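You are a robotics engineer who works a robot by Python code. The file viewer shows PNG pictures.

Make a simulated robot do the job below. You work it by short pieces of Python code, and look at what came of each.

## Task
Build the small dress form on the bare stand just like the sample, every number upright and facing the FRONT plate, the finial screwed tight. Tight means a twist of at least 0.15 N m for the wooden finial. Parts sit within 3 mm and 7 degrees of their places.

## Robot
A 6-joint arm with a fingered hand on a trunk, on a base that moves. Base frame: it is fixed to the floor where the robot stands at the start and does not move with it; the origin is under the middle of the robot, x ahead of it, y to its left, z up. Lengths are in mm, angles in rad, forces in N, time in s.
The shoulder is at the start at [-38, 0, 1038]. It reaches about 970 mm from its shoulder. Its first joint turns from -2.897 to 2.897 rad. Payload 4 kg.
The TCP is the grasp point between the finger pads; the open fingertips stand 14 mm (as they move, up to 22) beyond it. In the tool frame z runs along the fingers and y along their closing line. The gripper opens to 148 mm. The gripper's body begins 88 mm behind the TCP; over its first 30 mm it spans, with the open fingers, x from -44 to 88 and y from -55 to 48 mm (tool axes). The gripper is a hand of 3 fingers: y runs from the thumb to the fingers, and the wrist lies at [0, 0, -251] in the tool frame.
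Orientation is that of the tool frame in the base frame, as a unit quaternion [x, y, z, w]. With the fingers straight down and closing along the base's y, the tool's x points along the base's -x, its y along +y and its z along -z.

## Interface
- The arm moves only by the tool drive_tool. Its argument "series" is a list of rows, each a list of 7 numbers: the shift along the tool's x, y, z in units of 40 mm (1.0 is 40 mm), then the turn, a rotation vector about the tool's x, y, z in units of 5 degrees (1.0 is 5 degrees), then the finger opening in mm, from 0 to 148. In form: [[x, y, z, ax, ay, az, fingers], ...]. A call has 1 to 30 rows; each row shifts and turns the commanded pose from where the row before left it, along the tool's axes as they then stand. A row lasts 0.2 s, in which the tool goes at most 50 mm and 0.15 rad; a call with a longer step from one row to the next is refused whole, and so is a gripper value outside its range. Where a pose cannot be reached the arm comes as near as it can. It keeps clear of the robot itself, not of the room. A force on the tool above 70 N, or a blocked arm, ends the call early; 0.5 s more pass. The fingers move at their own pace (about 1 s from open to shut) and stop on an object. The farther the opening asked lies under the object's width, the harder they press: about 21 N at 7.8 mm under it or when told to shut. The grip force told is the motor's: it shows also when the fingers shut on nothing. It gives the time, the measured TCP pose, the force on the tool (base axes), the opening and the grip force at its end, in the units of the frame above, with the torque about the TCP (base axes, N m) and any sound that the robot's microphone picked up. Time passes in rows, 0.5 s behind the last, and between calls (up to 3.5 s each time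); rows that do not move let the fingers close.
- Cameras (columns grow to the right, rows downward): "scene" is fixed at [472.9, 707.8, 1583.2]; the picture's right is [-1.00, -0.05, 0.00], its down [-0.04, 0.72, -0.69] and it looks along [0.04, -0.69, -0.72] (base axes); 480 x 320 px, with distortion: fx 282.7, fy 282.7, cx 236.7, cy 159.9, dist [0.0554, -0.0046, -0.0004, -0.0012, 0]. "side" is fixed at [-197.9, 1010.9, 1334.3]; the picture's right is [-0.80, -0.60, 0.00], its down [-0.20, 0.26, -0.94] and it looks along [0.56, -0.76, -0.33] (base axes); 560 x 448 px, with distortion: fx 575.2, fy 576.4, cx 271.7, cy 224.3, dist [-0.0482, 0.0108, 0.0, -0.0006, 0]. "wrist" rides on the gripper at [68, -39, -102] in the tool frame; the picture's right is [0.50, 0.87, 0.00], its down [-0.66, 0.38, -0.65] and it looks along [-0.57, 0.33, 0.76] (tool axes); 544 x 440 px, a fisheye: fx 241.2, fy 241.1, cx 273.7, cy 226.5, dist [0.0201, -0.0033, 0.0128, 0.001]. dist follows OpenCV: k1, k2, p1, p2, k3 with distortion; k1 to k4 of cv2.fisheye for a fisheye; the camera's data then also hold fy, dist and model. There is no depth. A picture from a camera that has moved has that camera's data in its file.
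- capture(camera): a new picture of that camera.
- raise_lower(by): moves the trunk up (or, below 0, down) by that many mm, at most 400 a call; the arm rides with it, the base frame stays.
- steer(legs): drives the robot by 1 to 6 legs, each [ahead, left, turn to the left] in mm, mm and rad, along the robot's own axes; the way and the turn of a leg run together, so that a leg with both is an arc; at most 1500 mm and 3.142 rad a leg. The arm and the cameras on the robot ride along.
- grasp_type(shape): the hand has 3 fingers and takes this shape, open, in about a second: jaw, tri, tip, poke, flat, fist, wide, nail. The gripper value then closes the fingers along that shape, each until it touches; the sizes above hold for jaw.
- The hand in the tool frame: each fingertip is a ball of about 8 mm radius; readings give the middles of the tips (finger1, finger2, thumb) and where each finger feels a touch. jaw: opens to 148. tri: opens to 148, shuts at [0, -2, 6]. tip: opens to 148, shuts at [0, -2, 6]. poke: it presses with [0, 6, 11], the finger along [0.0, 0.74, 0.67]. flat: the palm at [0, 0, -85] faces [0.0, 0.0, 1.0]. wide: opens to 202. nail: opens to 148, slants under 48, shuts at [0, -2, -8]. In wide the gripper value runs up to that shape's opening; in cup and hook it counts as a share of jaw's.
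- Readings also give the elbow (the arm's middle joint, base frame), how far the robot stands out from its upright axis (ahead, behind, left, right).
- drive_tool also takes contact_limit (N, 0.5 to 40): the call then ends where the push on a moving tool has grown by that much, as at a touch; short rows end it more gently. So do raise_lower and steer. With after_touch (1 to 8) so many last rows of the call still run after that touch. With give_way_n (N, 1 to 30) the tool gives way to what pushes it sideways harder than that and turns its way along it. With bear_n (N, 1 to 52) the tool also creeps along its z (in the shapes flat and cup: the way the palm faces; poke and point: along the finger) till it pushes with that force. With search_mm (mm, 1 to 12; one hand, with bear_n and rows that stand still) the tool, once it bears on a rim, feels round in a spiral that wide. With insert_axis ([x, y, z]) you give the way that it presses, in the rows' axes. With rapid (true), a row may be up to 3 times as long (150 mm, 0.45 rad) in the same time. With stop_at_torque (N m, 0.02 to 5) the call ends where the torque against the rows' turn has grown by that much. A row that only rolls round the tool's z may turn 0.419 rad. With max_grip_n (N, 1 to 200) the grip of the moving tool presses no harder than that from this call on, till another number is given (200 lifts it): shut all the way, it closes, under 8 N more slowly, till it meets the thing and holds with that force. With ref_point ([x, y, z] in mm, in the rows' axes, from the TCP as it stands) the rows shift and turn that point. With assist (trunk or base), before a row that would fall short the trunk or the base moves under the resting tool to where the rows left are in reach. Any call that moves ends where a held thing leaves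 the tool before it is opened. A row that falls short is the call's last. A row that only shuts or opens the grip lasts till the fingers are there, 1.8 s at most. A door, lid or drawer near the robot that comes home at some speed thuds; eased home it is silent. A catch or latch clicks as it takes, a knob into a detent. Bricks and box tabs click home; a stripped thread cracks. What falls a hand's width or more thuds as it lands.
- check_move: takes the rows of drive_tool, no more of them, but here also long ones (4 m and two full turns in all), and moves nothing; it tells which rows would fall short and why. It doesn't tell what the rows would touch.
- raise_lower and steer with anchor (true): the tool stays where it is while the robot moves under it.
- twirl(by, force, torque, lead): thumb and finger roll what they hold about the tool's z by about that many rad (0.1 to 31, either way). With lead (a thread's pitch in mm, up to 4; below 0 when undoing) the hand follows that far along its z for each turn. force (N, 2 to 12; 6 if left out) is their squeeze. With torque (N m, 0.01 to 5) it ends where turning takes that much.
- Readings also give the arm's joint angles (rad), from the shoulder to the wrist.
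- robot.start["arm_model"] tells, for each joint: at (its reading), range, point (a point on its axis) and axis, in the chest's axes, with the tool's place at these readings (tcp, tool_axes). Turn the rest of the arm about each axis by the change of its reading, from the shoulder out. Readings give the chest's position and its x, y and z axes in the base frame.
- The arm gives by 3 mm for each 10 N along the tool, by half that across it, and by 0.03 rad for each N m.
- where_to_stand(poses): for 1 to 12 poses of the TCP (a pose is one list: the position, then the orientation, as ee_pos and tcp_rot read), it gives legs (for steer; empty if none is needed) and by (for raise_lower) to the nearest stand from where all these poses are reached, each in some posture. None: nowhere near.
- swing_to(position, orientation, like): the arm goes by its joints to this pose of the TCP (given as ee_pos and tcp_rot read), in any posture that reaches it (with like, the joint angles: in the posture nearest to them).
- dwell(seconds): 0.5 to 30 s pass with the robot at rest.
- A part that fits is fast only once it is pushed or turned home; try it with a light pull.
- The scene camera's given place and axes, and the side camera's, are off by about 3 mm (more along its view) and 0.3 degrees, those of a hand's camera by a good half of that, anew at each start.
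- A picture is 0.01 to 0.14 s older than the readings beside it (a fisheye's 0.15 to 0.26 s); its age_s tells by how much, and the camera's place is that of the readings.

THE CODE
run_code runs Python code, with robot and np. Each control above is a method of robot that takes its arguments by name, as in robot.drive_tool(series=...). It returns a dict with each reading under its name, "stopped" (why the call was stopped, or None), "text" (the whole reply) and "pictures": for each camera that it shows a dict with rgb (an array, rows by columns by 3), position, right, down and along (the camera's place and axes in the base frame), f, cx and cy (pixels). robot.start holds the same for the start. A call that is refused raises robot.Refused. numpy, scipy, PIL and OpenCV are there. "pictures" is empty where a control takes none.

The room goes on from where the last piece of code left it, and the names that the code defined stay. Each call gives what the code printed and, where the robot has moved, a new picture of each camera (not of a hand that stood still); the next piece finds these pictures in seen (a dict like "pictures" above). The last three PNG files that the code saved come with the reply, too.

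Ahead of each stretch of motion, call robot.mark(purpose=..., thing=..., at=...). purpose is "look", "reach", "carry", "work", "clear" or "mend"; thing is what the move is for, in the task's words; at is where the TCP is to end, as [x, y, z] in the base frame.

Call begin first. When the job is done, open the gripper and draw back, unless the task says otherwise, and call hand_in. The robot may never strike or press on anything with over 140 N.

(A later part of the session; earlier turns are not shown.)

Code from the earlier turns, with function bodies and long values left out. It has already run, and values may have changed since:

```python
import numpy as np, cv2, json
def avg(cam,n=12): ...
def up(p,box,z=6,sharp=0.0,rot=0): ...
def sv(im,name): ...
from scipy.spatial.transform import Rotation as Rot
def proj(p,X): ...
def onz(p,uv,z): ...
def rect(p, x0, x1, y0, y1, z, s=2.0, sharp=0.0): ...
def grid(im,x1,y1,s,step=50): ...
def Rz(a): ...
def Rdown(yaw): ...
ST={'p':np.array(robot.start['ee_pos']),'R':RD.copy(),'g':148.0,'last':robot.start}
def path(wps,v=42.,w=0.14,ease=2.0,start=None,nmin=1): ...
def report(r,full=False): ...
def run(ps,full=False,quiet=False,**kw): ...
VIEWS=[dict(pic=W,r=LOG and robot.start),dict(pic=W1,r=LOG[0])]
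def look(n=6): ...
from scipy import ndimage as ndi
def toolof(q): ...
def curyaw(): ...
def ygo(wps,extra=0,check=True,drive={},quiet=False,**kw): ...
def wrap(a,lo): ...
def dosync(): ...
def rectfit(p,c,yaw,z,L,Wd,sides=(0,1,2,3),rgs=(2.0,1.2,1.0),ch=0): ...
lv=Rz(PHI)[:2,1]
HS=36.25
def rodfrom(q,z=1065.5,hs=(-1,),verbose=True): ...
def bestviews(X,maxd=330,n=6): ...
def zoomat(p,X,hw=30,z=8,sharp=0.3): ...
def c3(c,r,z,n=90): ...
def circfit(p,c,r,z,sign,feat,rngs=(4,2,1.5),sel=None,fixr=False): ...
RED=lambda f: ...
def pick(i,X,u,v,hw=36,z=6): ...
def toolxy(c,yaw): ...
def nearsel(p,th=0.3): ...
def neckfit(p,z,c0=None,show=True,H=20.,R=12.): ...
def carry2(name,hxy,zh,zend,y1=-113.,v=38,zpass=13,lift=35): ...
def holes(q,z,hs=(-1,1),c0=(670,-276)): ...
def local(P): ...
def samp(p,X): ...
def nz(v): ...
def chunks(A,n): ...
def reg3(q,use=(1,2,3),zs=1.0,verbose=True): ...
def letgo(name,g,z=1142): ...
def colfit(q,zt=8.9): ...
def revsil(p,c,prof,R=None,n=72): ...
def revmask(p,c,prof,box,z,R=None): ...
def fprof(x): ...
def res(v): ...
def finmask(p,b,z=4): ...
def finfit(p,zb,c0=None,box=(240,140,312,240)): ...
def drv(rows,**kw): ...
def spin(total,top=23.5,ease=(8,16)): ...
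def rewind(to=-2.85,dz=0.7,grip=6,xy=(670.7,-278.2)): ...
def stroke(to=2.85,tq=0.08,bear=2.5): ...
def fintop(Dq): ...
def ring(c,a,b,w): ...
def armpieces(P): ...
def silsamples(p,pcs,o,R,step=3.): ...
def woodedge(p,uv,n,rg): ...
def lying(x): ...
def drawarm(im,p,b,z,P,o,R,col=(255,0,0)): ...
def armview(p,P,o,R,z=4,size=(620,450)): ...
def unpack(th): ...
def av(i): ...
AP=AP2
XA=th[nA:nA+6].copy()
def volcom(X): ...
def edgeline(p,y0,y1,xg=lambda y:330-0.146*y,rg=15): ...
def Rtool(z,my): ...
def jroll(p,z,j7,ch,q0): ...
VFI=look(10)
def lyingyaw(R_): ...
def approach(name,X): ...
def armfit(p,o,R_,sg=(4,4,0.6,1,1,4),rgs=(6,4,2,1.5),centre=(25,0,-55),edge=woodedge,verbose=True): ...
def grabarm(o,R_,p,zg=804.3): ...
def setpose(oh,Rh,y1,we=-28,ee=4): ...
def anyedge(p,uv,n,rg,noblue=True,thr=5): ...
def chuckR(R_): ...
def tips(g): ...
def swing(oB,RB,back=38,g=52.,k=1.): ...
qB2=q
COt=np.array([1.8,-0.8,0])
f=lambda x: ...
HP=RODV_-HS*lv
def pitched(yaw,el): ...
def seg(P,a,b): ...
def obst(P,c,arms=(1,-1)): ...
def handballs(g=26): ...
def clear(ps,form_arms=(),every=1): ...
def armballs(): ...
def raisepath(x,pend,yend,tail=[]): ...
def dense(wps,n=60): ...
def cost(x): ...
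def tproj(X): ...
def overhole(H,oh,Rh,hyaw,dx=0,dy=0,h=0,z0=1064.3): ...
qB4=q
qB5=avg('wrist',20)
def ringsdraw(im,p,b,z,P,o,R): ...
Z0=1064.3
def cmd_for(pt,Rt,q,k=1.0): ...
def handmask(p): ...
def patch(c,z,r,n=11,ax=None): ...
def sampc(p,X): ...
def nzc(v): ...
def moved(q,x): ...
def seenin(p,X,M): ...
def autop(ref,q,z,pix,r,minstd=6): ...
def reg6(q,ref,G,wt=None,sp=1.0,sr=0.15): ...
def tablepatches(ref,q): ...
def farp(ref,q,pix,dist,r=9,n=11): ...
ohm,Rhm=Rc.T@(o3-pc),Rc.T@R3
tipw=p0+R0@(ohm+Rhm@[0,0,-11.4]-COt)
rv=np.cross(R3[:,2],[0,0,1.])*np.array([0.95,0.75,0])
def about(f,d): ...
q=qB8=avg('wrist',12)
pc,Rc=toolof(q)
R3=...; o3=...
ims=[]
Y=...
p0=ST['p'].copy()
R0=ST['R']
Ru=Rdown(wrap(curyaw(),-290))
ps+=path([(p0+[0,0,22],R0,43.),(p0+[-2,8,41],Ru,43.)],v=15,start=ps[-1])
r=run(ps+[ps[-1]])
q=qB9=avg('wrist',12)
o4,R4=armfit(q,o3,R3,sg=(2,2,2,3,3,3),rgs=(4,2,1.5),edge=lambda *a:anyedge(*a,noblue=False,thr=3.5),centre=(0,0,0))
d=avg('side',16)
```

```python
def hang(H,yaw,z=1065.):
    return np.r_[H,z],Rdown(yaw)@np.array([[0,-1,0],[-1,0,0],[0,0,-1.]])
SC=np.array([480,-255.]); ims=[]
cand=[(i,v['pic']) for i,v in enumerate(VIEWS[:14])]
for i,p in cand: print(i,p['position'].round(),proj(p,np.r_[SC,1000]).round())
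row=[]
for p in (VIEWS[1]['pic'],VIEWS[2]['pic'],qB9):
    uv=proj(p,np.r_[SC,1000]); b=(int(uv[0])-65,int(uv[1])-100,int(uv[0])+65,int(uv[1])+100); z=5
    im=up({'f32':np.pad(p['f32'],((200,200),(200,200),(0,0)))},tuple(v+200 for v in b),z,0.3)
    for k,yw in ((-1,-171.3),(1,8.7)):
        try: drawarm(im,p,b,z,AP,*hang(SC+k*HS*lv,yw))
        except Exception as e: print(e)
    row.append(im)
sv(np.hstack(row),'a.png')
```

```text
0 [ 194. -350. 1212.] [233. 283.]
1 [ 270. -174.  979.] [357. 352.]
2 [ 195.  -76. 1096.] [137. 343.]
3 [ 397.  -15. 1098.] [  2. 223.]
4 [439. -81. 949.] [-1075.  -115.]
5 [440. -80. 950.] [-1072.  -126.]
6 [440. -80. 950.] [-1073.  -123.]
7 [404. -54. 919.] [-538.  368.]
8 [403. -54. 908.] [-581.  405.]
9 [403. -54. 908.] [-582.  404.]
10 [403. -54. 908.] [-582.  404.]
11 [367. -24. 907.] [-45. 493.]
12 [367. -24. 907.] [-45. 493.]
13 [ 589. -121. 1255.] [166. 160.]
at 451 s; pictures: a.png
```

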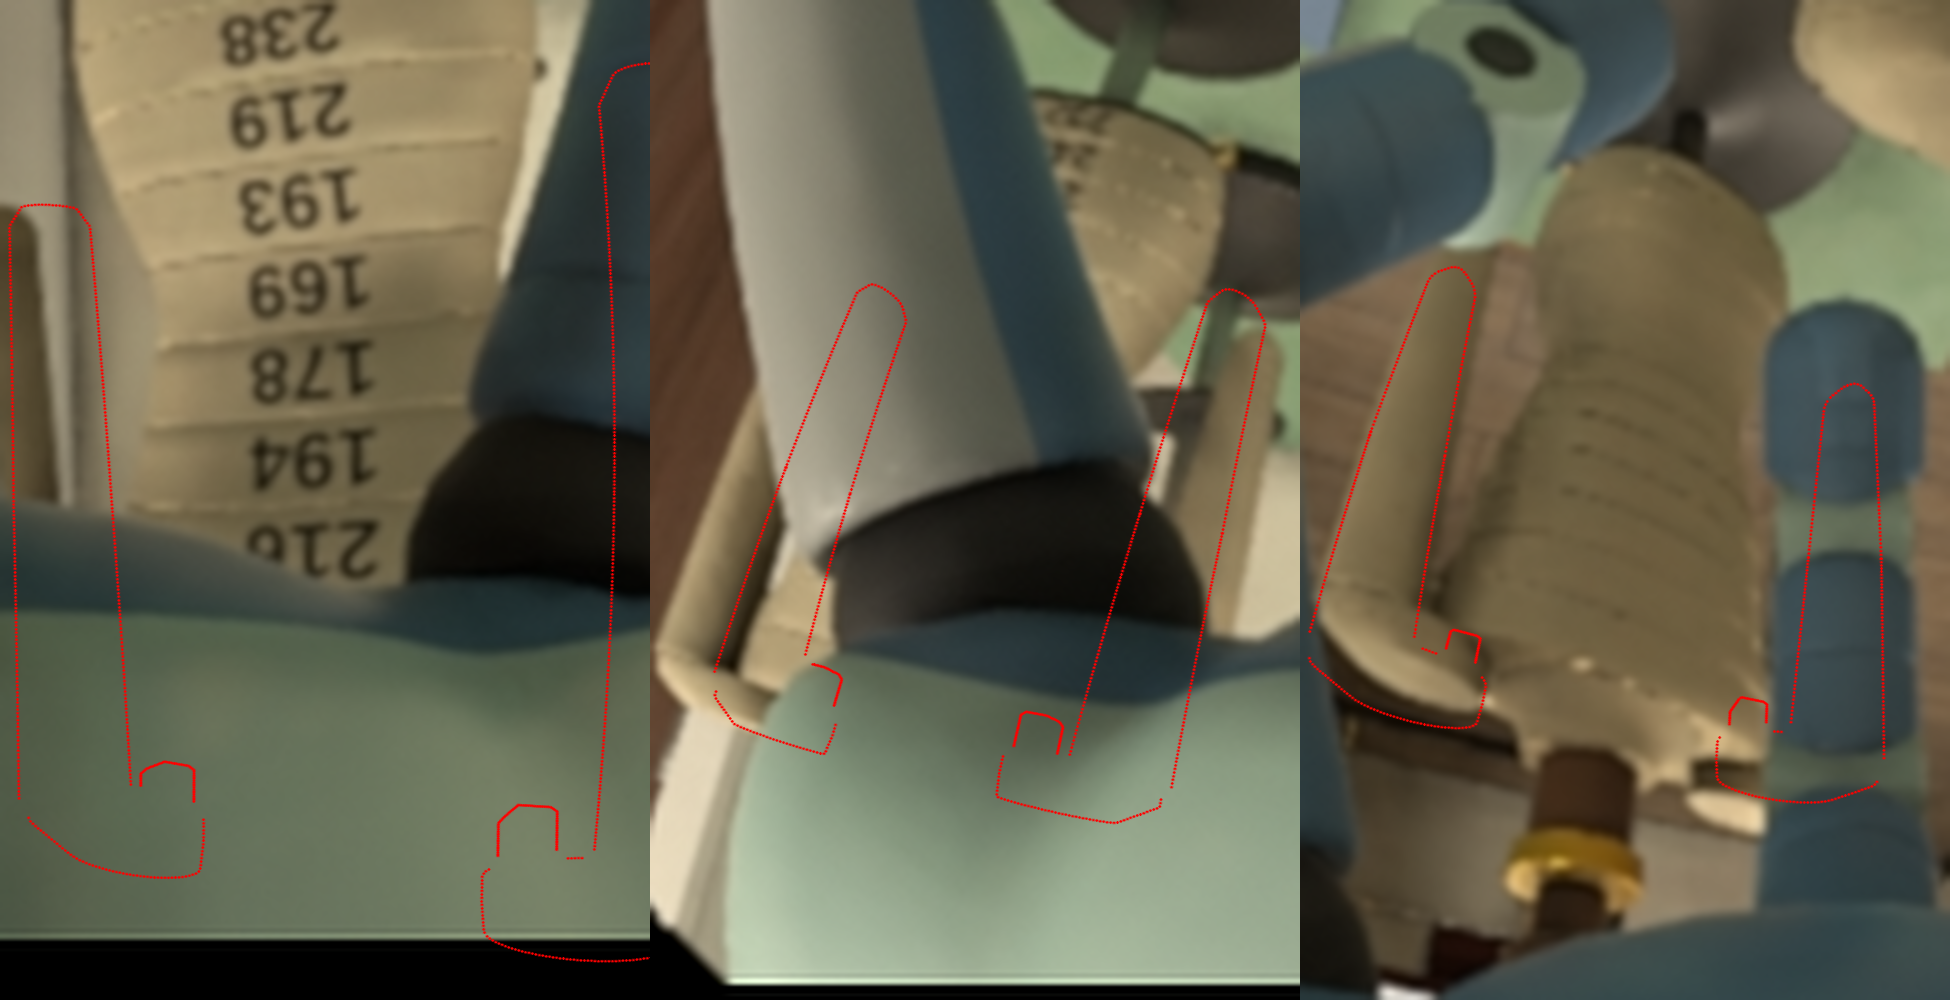

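```python
def samplearms(x):
    out=[]; l_=Rz(x[2]-188.7)[:2,:2]@lv
    for k,yw,tl in ((-1,x[2],x[4]),(1,x[2]-180,x[5])):
        o,R_=hang(x[:2]+k*HS*l_,yw,x[3]); out.append((o,R_@Rot.from_euler('y',tl,degrees=True).as_matrix()))
    return out
PV_=[VIEWS[1]['pic'],VIEWS[2]['pic'],qB2,qB4,VFI,qB9]
def showsample(x):
    row=[]
    for p in PV_:
        uv=proj(p,np.r_[x[:2],1000]); b=(int(uv[0])-80,int(uv[1])-80,int(uv[0])+80,int(uv[1])+80); z=4
        im=up({'f32':np.pad(p['f32'],((200,200),(200,200),(0,0)))},tuple(v+200 for v in b),z,0.3)
        for o,R_ in samplearms(x): drawarm(im,p,b,z,AP,o,R_)
        row.append(im)
    sv(np.vstack([np.hstack(row[:3]),np.hstack(row[3:])]),'a.png')
pcs=armpieces(AP); XX=np.concatenate(pcs)
GM=[ndi.gaussian_gradient_magnitude(np.log(p['f32'].mean(-1)+15),1.0) for p in PV_]
x=np.array([480,-255,170,1065,0,0.]); 
def score(x,S):
    s=0
    for (pi,k,Xs) in S:
        o,R_=samplearms(x)[k]; uv=proj(PV_[pi],Xs@R_.T+o); s+=np.minimum(ndi.map_coordinates(GM[pi],[uv[:,1],uv[:,0]],order=1),0.08).sum()
    return s
def prep(x):
    S=[]
    for pi,p in enumerate(PV_):
        for k,(o,R_) in enumerate(samplearms(x)):
            a,b,t,kk,uv,n=silsamples(p,pcs,o,R_,3.); m=(kk<3); S.append((pi,k,((1-t)*XX[a]+t*XX[b])[m]))
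    return S
S=prep(x); best=max(((score(np.array([cx,cy,yw,1065,0,0.]),S),cx,cy,yw) for cx in range(468,494,3) for cy in range(-267,-243,3) for yw in range(150,200,5))); print(best)
from scipy.optimize import minimize
x=np.array([*best[1:],1065,0,0.])
for it in range(2):
    S=prep(x); x=minimize(lambda v:-score(v,S),x,method='Powell').x; print(x)
XS=x; showsample(x)
```

```text
(np.float32(37.211853), 477, -252, 170)
[ 480.   -253.04  169.65 1068.53    0.11    0.26]
[ 480.05 -252.94  169.29 1068.36    0.16    0.26]
at 451 s; pictures: a.png
```

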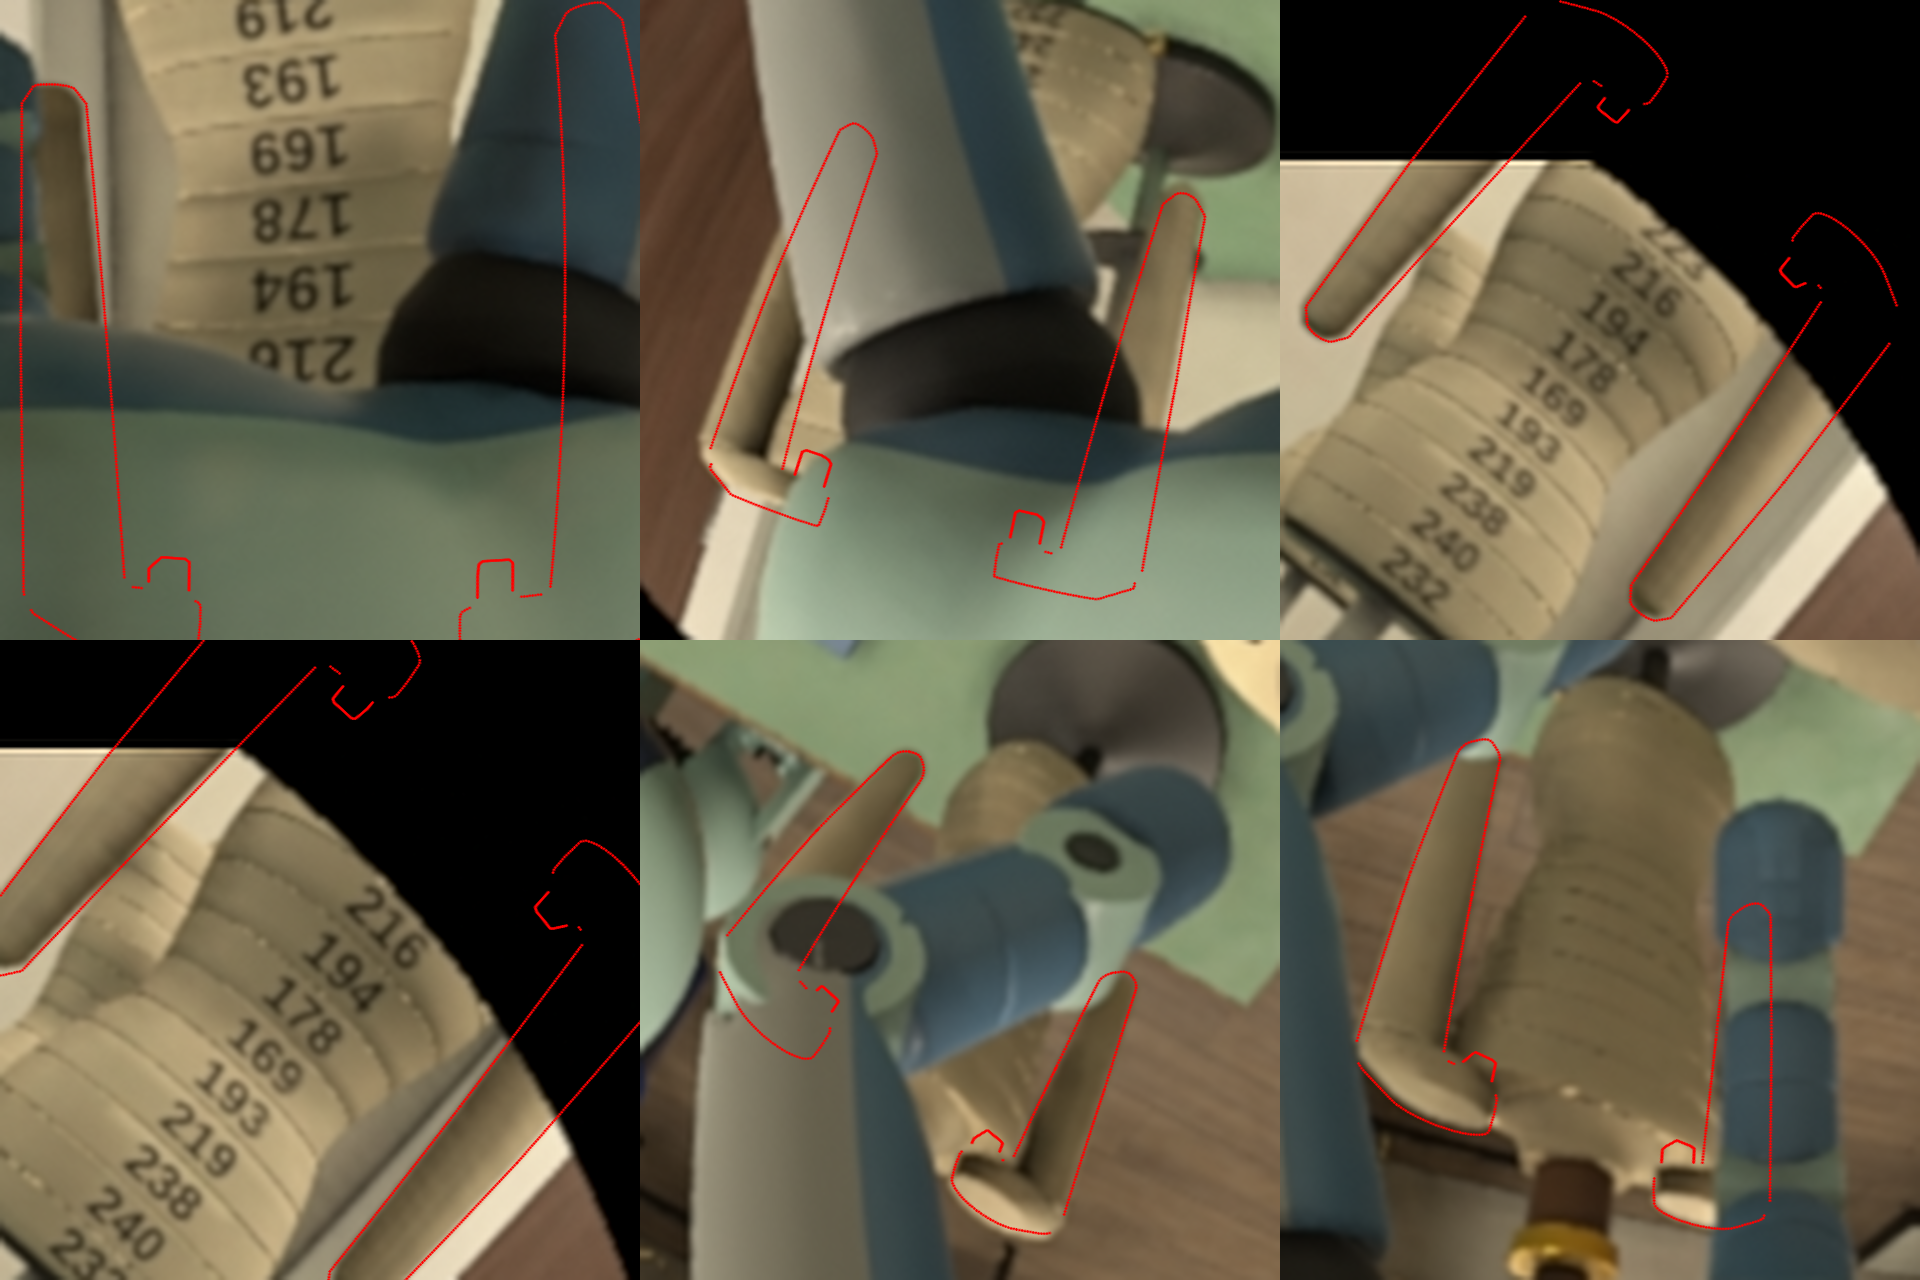

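```python
b=(250,100,370,240); z=8; row=[]
for o_,R_ in ((o4,R4),(o3,R3)):
    im=np.clip(up(qB9,b,z,0.3)*1.25,0,255).astype(np.uint8); drawarm(im,qB9,b,z,AP,o_,R_); row.append(im)
sv(np.hstack(row),'a.png')
for sg in ((.7,.7,.7,4,4,3),(2,2,2,4,4,3)):
    oo,RR=armfit(qB9,o3+[0,0,0.8],R4,sg=sg,rgs=(2,1.5,1.2),edge=lambda *a:anyedge(*a,noblue=True,thr=6),centre=(0,0,0)); print(oo,np.degrees(Rot.from_matrix(RR@hang(HP,-171.3)[1].T).as_rotvec()))
sc=avg('scene',16); sv(np.hstack([up(sc,(180,35,220,135),11,0.4),up(sc,(228,40,268,140),11,0.4)]),'b.png')
```

```text
armfit [ 0.    0.47  0.17  0.06 -0.19  0.39] n 79 of 106 med px 0.2 sd [0.35 0.29 0.55 0.2  0.27 1.27]
[ 666.95 -241.43 1067.34] [-5.   -0.89  0.85]
  armfit [ 0.28  0.82  0.85 -0.09 -0.12  0.09] n 79 of 106 med px 0.19 sd [0.48 0.38 0.9  0.21 0.29 1.31]
[ 667.23 -241.08 1068.01] [-5.16 -0.81  0.55]
at 451 s; pictures: a.png, b.png
```

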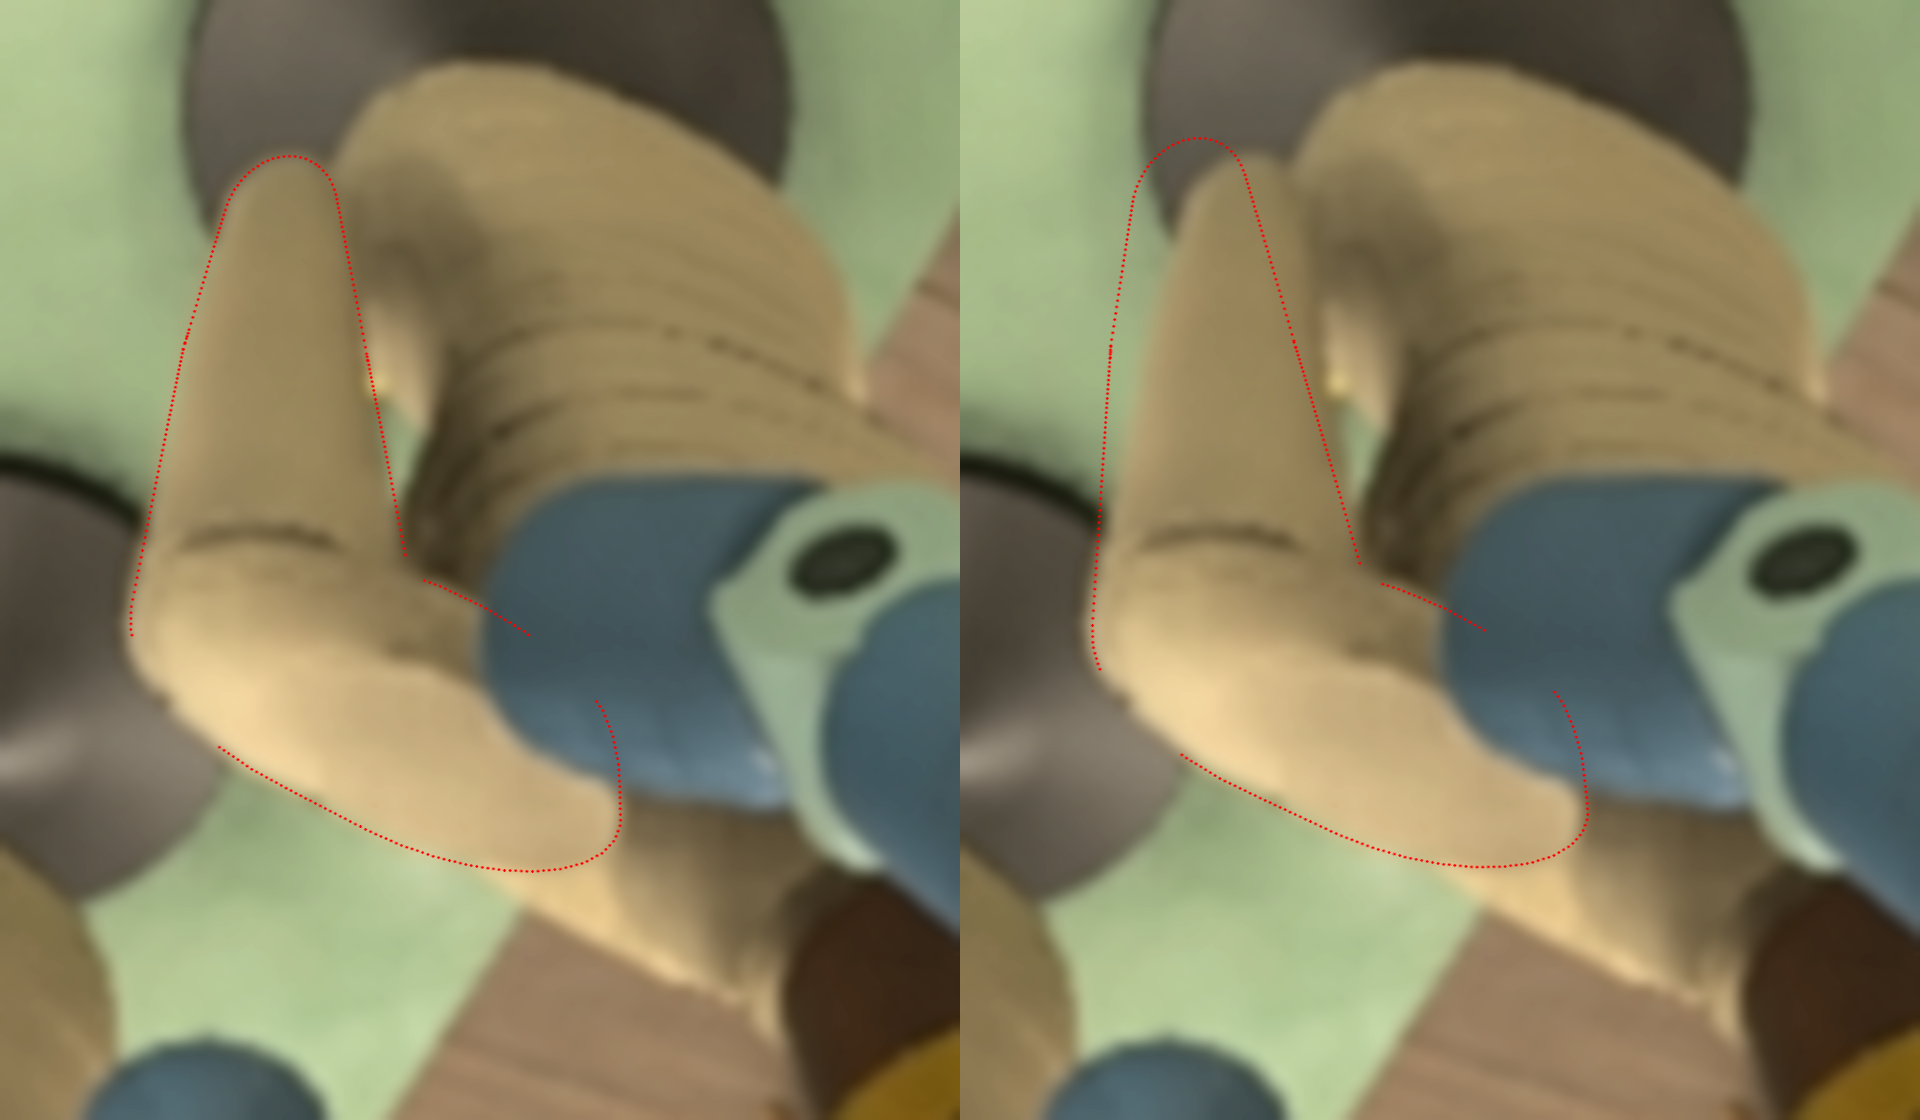

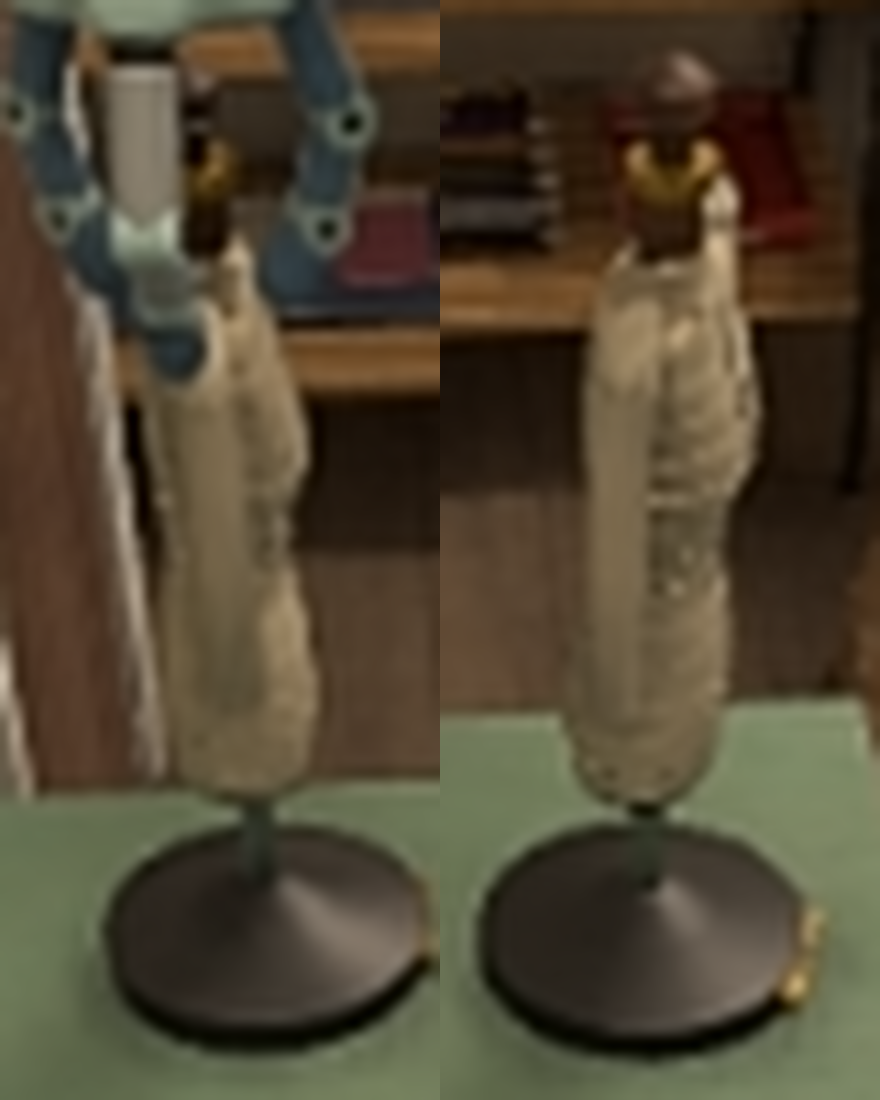

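```python
pc,Rc=toolof(qB9); R0=ST['R']; p0=ST['p'].copy()
t=np.r_[np.array([667,-241.4])-6*lv,0]-Rc@COt+0.7*(p0-pc); t[2]=1097; print(t,p0)
def handballs(g=26):
    B=[]; 
    for a in (30,150,270):
        e=np.array([np.cos(np.radians(a)),np.sin(np.radians(a)),0]); r=g/2+7
        B+=[(*(r*e+[0,0,6]),9),(*((r+14)*e+[0,0,-5]),10),(*((r+28)*e+[0,0,-22]),11),(*(max(r+22,38)*e+[0,0,-55]),11)]
    return np.array(B+[(0,0,-125,52),(0,0,-180,40),(0,0,-251,62),(72,-42,-112,27)])
Bc=handballs(4); Hc=t-[0,0,9]+Bc[:,:3]@R0.T; print((seg(Hc,np.r_[671,-277.5,1070],np.r_[671,-277.5,1132])-14-Bc[:,3]).round())
robot.mark(purpose='work',thing='arm',at=[float(t[0]),float(t[1]),1090.])
ps=path([(0.4*p0+0.6*t+[0,0,2],R0,14.),(t,R0,4.)],v=8); ps=[(p,R,float(g)) for (p,R,_),g in zip(ps,[33,23,13,4,4,4,4,4])]
r=run(ps+[ps[-1]])
ps=[(t-[0,0,z],R0,4.) for z in np.arange(1.5,15,1.5)]
r=run(ps,contact_limit=8); dosync(); q=qB10=avg('wrist',12); pc,Rc=toolof(q)
oo,RR=armfit(q,o4,R4,sg=(1.5,1.5,1.5,4,4,3),rgs=(5,3,1.5),edge=lambda *a:anyedge(*a,noblue=True,thr=5),centre=(0,0,0)); print(oo,np.degrees(Rot.from_matrix(RR@hang(HP,-171.3)[1].T).as_rotvec()))
b=(200,90,380,270); im=np.clip(up(q,b,7,0.3)*1.25,0,255).astype(np.uint8); drawarm(im,q,b,7,AP,oo,RR); sv(im,'a.png')
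```

```text
[ 663.54 -236.18 1097.  ] [ 659.8  -211.56 1102.61]
[ 14.   9.   9.  11.  17.  16.  20.  22.  28.  41.  54.  55.  25.  88. 135.  85.]
t 453.0 stop: None | pos [ 664.1 -234.8 1096.4] err [ 0.56  1.38 -0.6 ] rot err deg [-0.23 -0.19  0.14]
   F [-0.2, 1.2, -0.2] T [0.0, -0.01, 0.02] w 7.5 gf 6.0 tips [[6.8, 3.7, 4.5], [-7.7, 4.2, 4.0], [0.1, -7.7, 3.4]] q [0.588, 0.421, 0.0, 1.182, 0.096, 1.396, 0.96]
    {"joints allow a turn about the tool's z of": [1.92, -3.84]}
t 455.3 stop: stopped in row 9: the force on the tool changed by as much as was asked; the commanded pose now lies on the row's line, as far along as the tool got | pos [ 663.2 -236.9 1088.6] err [-0.34 -0.72  5.1 ] rot err deg [-0.23 -0.19  0.14]
   F [-0.6, 0.8, 2.0] T [-0.03, -0.02, -0.03] w 4.6 gf 0.1 tips [[8.9, 4.9, 6.5], [-8.7, 5.5, 6.8], [-0.2, -9.9, 6.0]] q [0.588, 0.421, 0.0, 1.201, 0.096, 1.375, 0.96]
    {'touch': [[4.9, 8.5, 14.8], None, [-0.3, -11.2, 15.1]], "joints allow a turn about the tool's z of": [1.92, -3.84], 'stopped in row 9': "the force on the tool changed by as much as was asked; the commanded pose now lies on the row's line, as far along as the tool got"}
sync 14 [0.19 0.7  0.64] [ 0.28  0.23 -0.16] rms 0.27
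  armfit [ 0.21 -0.89 -0.87  4.23  0.63 -0.36] n 76 of 119 med px 0.1 sd [0.7  0.2  1.13 0.16 0.29 2.12]
[ 667.35 -242.13 1067.09] [-0.83 -0.05  0.11]
at 455 s; pictures: scene, wrist, side, a.png
```

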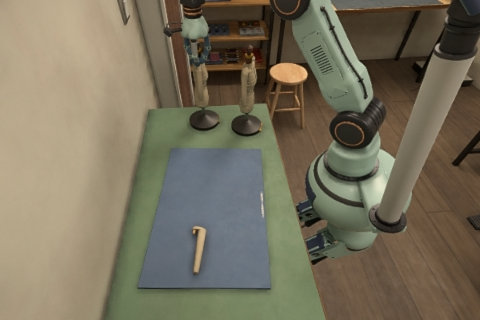

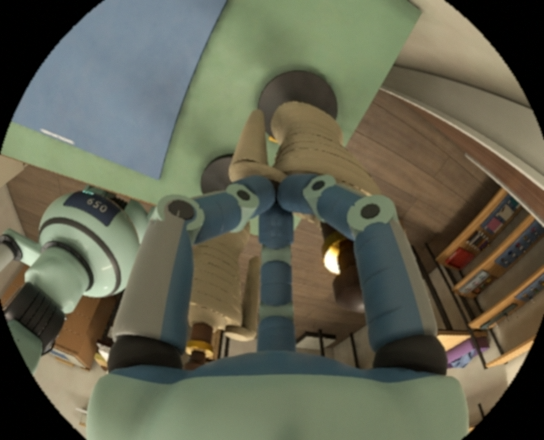

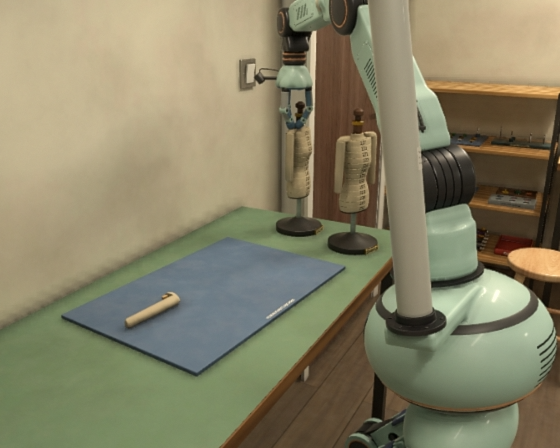

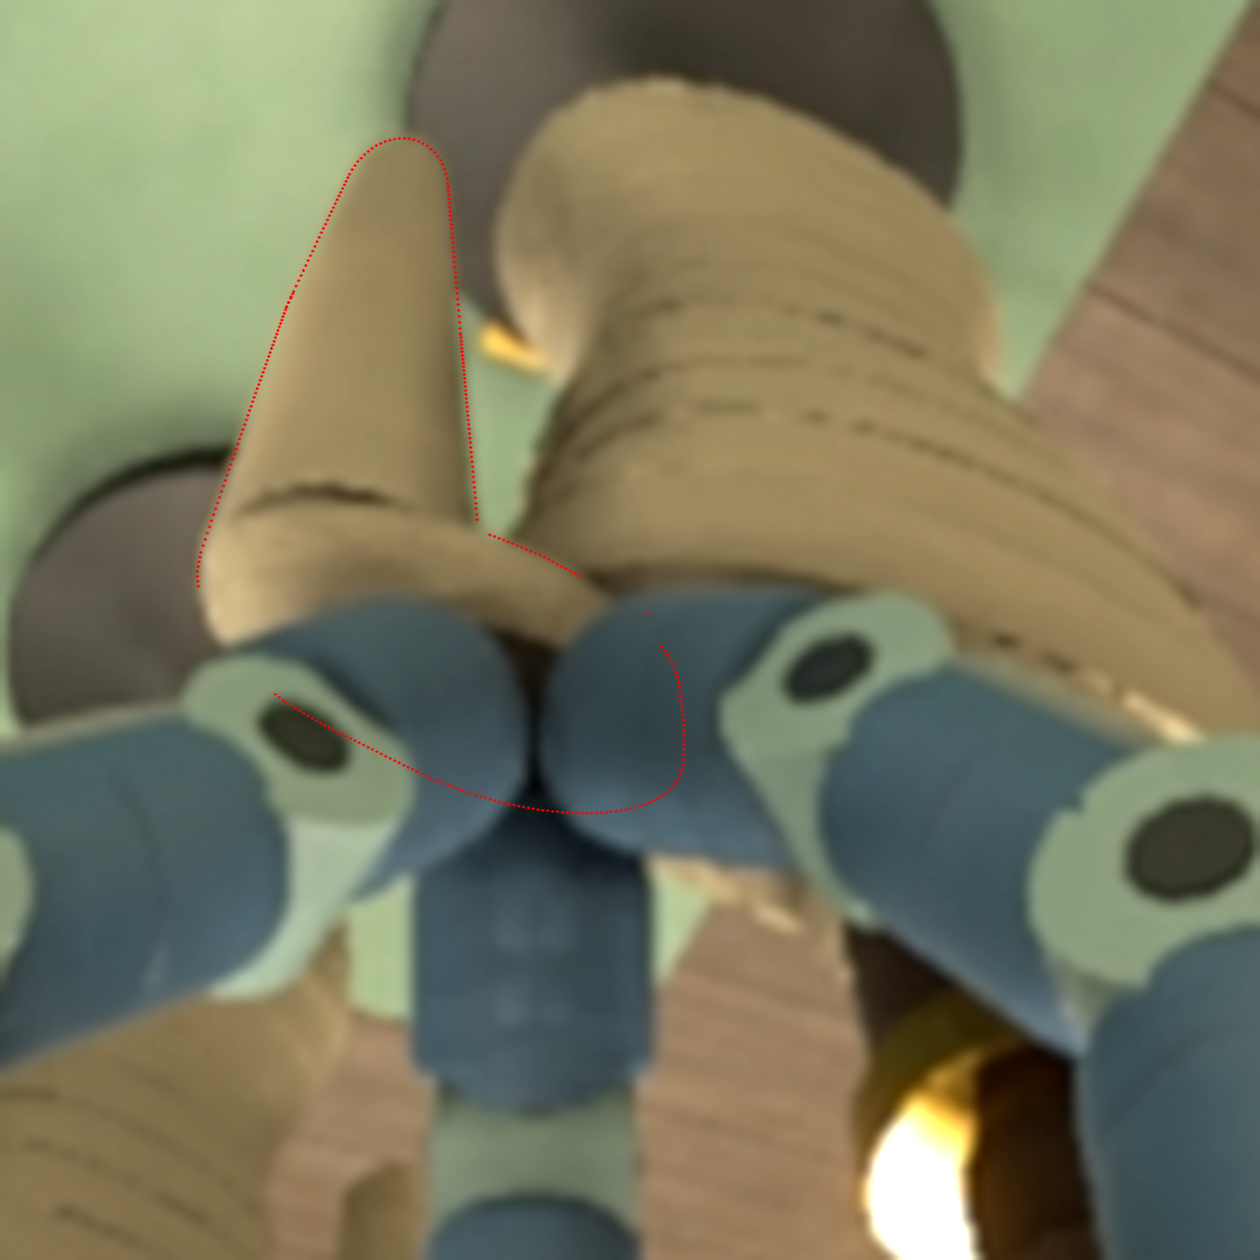

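```python
p0=ST['p'].copy(); R0=ST['R']
robot.mark(purpose='clear',thing='arm',at=[float(p0[0]-3),float(p0[1]+14),1108.])
ps=[(p0+d,R0,g) for d,g in (([0,0,1],4.),([0,0,2.5],4.),([0,0,5],4.),([-0.5,3,11],10.),([-2,10,17],18.),([-3,14,19],24.),([-3,14,19],24.))]
r=run(ps); dosync(); ST['yaw']=wrap(curyaw(),-290); q=qB11=avg('wrist',12); pc,Rc=toolof(q)
res=[]
for o_,R_ in ((oo,RR),(o4,R4)):
    o5,R5=armfit(q,o_,R_,sg=(1.5,1.5,1.5,4,4,3),rgs=(4,2,1.5),edge=lambda *a:anyedge(*a,noblue=True,thr=5),centre=(0,0,0)); print(o5,np.degrees(Rot.from_matrix(R5@hang(HP,-171.3)[1].T).as_rotvec()))
b=(200,90,380,270); im=np.clip(up(q,b,7,0.3)*1.25,0,255).astype(np.uint8); drawarm(im,q,b,7,AP,o5,R5); sv(im,'a.png')
```

```text
t 456.9 stop: None | pos [ 659.8 -223.2 1108.6] err [-0.59 -1.    0.36] rot err deg [-0.28 -0.23  0.16]
   F [0.1, -1.2, 0.3] T [0.02, 0.0, -0.03] w 24.7 gf 0.0 tips [[17.9, 10.1, 5.3], [-17.1, 9.3, 4.4], [0.2, -19.8, 6.3]] q [0.574, 0.384, 0.0, 1.206, 0.093, 1.407, 0.977]
    {"joints allow a turn about the tool's z of": [1.92, -3.84]}
sync 14 [ 0.05 -0.02 -0.43] [-0.    0.01 -0.  ] rms 0.28
  armfit [-0.69  0.72  0.52 -4.36  0.29  0.03] n 68 of 99 med px 0.14 sd [0.55 0.3  1.03 0.23 0.32 1.56]
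[ 666.67 -241.42 1067.6 ] [-5.19  0.25  0.14]
  armfit [-0.31  0.    0.18 -0.22  0.81 -0.65] n 67 of 100 med px 0.13 sd [0.56 0.29 1.04 0.23 0.34 1.6 ]
[ 666.84 -241.24 1068.14] [-5.28  0.16 -0.14]
at 457 s; pictures: scene, wrist, side, a.png
```

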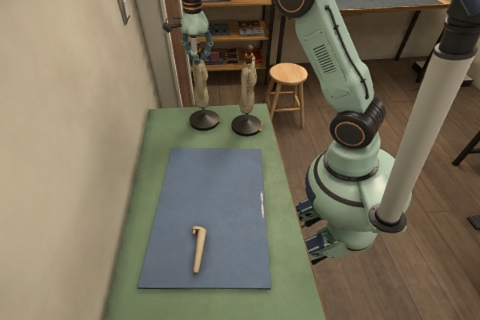

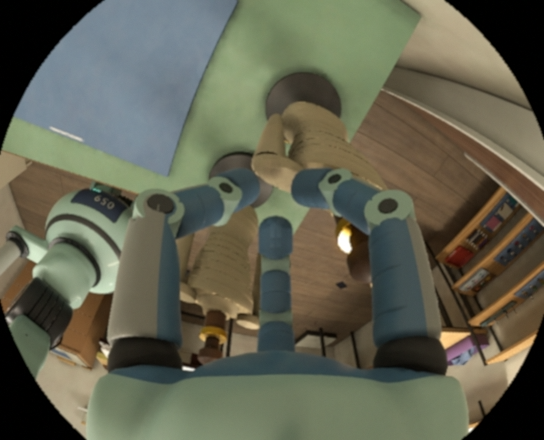

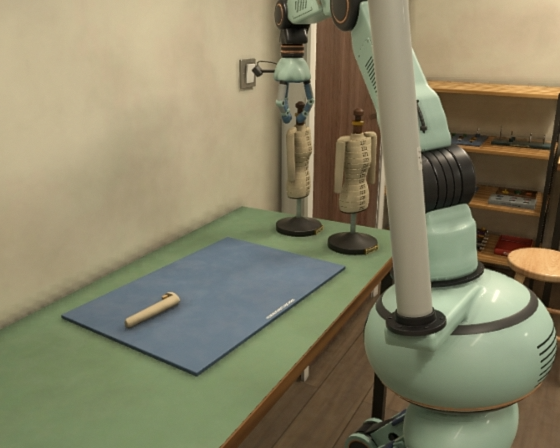

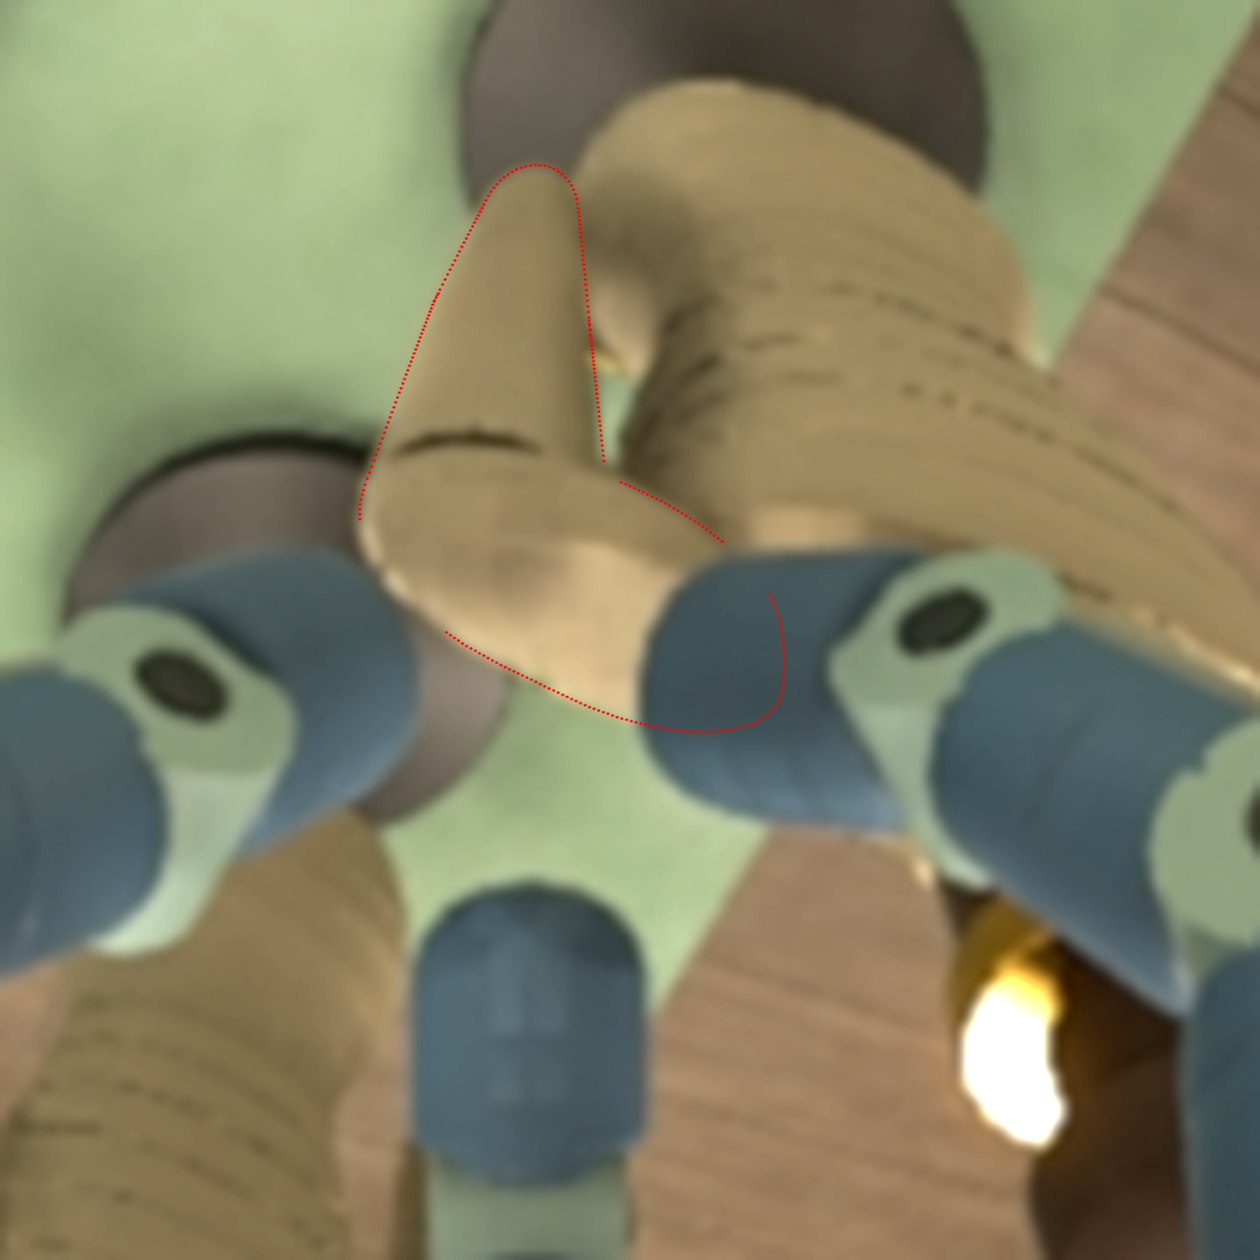

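```python
oA,RA=lying(XA); yw=lyingyaw(RA)+4.5; cA=toolxy(oA+RA@[21.3,0,-70],yw); y0=ST['yaw']; print(yw,cA)
a_=np.array([ST['p'][0]-8,-165.]); mid=0.45*a_+0.55*cA
robot.mark(purpose='reach',thing='arm',at=[float(cA[0]),float(cA[1]),804.5])
r=ygo([([*a_,1104],y0+0.1*(yw-y0),34),([*mid,990],y0+0.6*(yw-y0),52),([*cA,865],yw,52),([*cA,835],yw,52)],extra=1,w=8.4); dosync(); q=look(6)
o1,R1=armfit(q,oA,RA); sv(armview(q,AP,o1,R1,z=4,size=(1500,1000)),'a.png'); print(o1,lyingyaw(R1))
d=avg('side',12); sv(np.hstack([up(d,(270,95,320,205),10,0.4),up(d,(325,105,385,215),10,0.4)]),'b.png')
```

```text
-87.35380627235361 [605.34 345.09]
t 461.0 stop: None | pos [606.  346.3 833.8] err [ 0.66  1.21 -1.2 ] rot err deg [ 0.09 -0.24 -0.05]
   F [-0.4, -0.1, -0.7] T [0.02, 0.0, 0.02] w 52.9 gf 0.0 tips [[28.8, 17.5, 5.9], [-28.8, 16.8, 5.7], [-0.1, -33.5, 5.9]] q [-0.583, 0.585, 0.0, 1.733, -0.148, 0.684, 0.646]
    {"joints allow a turn about the tool's z of": [2.269, -3.665]}
sync 14 [-0.03  0.03 -0.36] [-0.01  0.03  0.01] rms 0.27
  armfit [ 1.22  0.71 -0.27  0.52  0.24  0.02] n 225 of 235 med px 0.12 sd [0.11 0.16 0.38 0.42 0.7  0.13]
[624.71 276.92 798.31] -91.83979749126343
at 461 s; pictures: scene, wrist, side, a.png, b.png
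```

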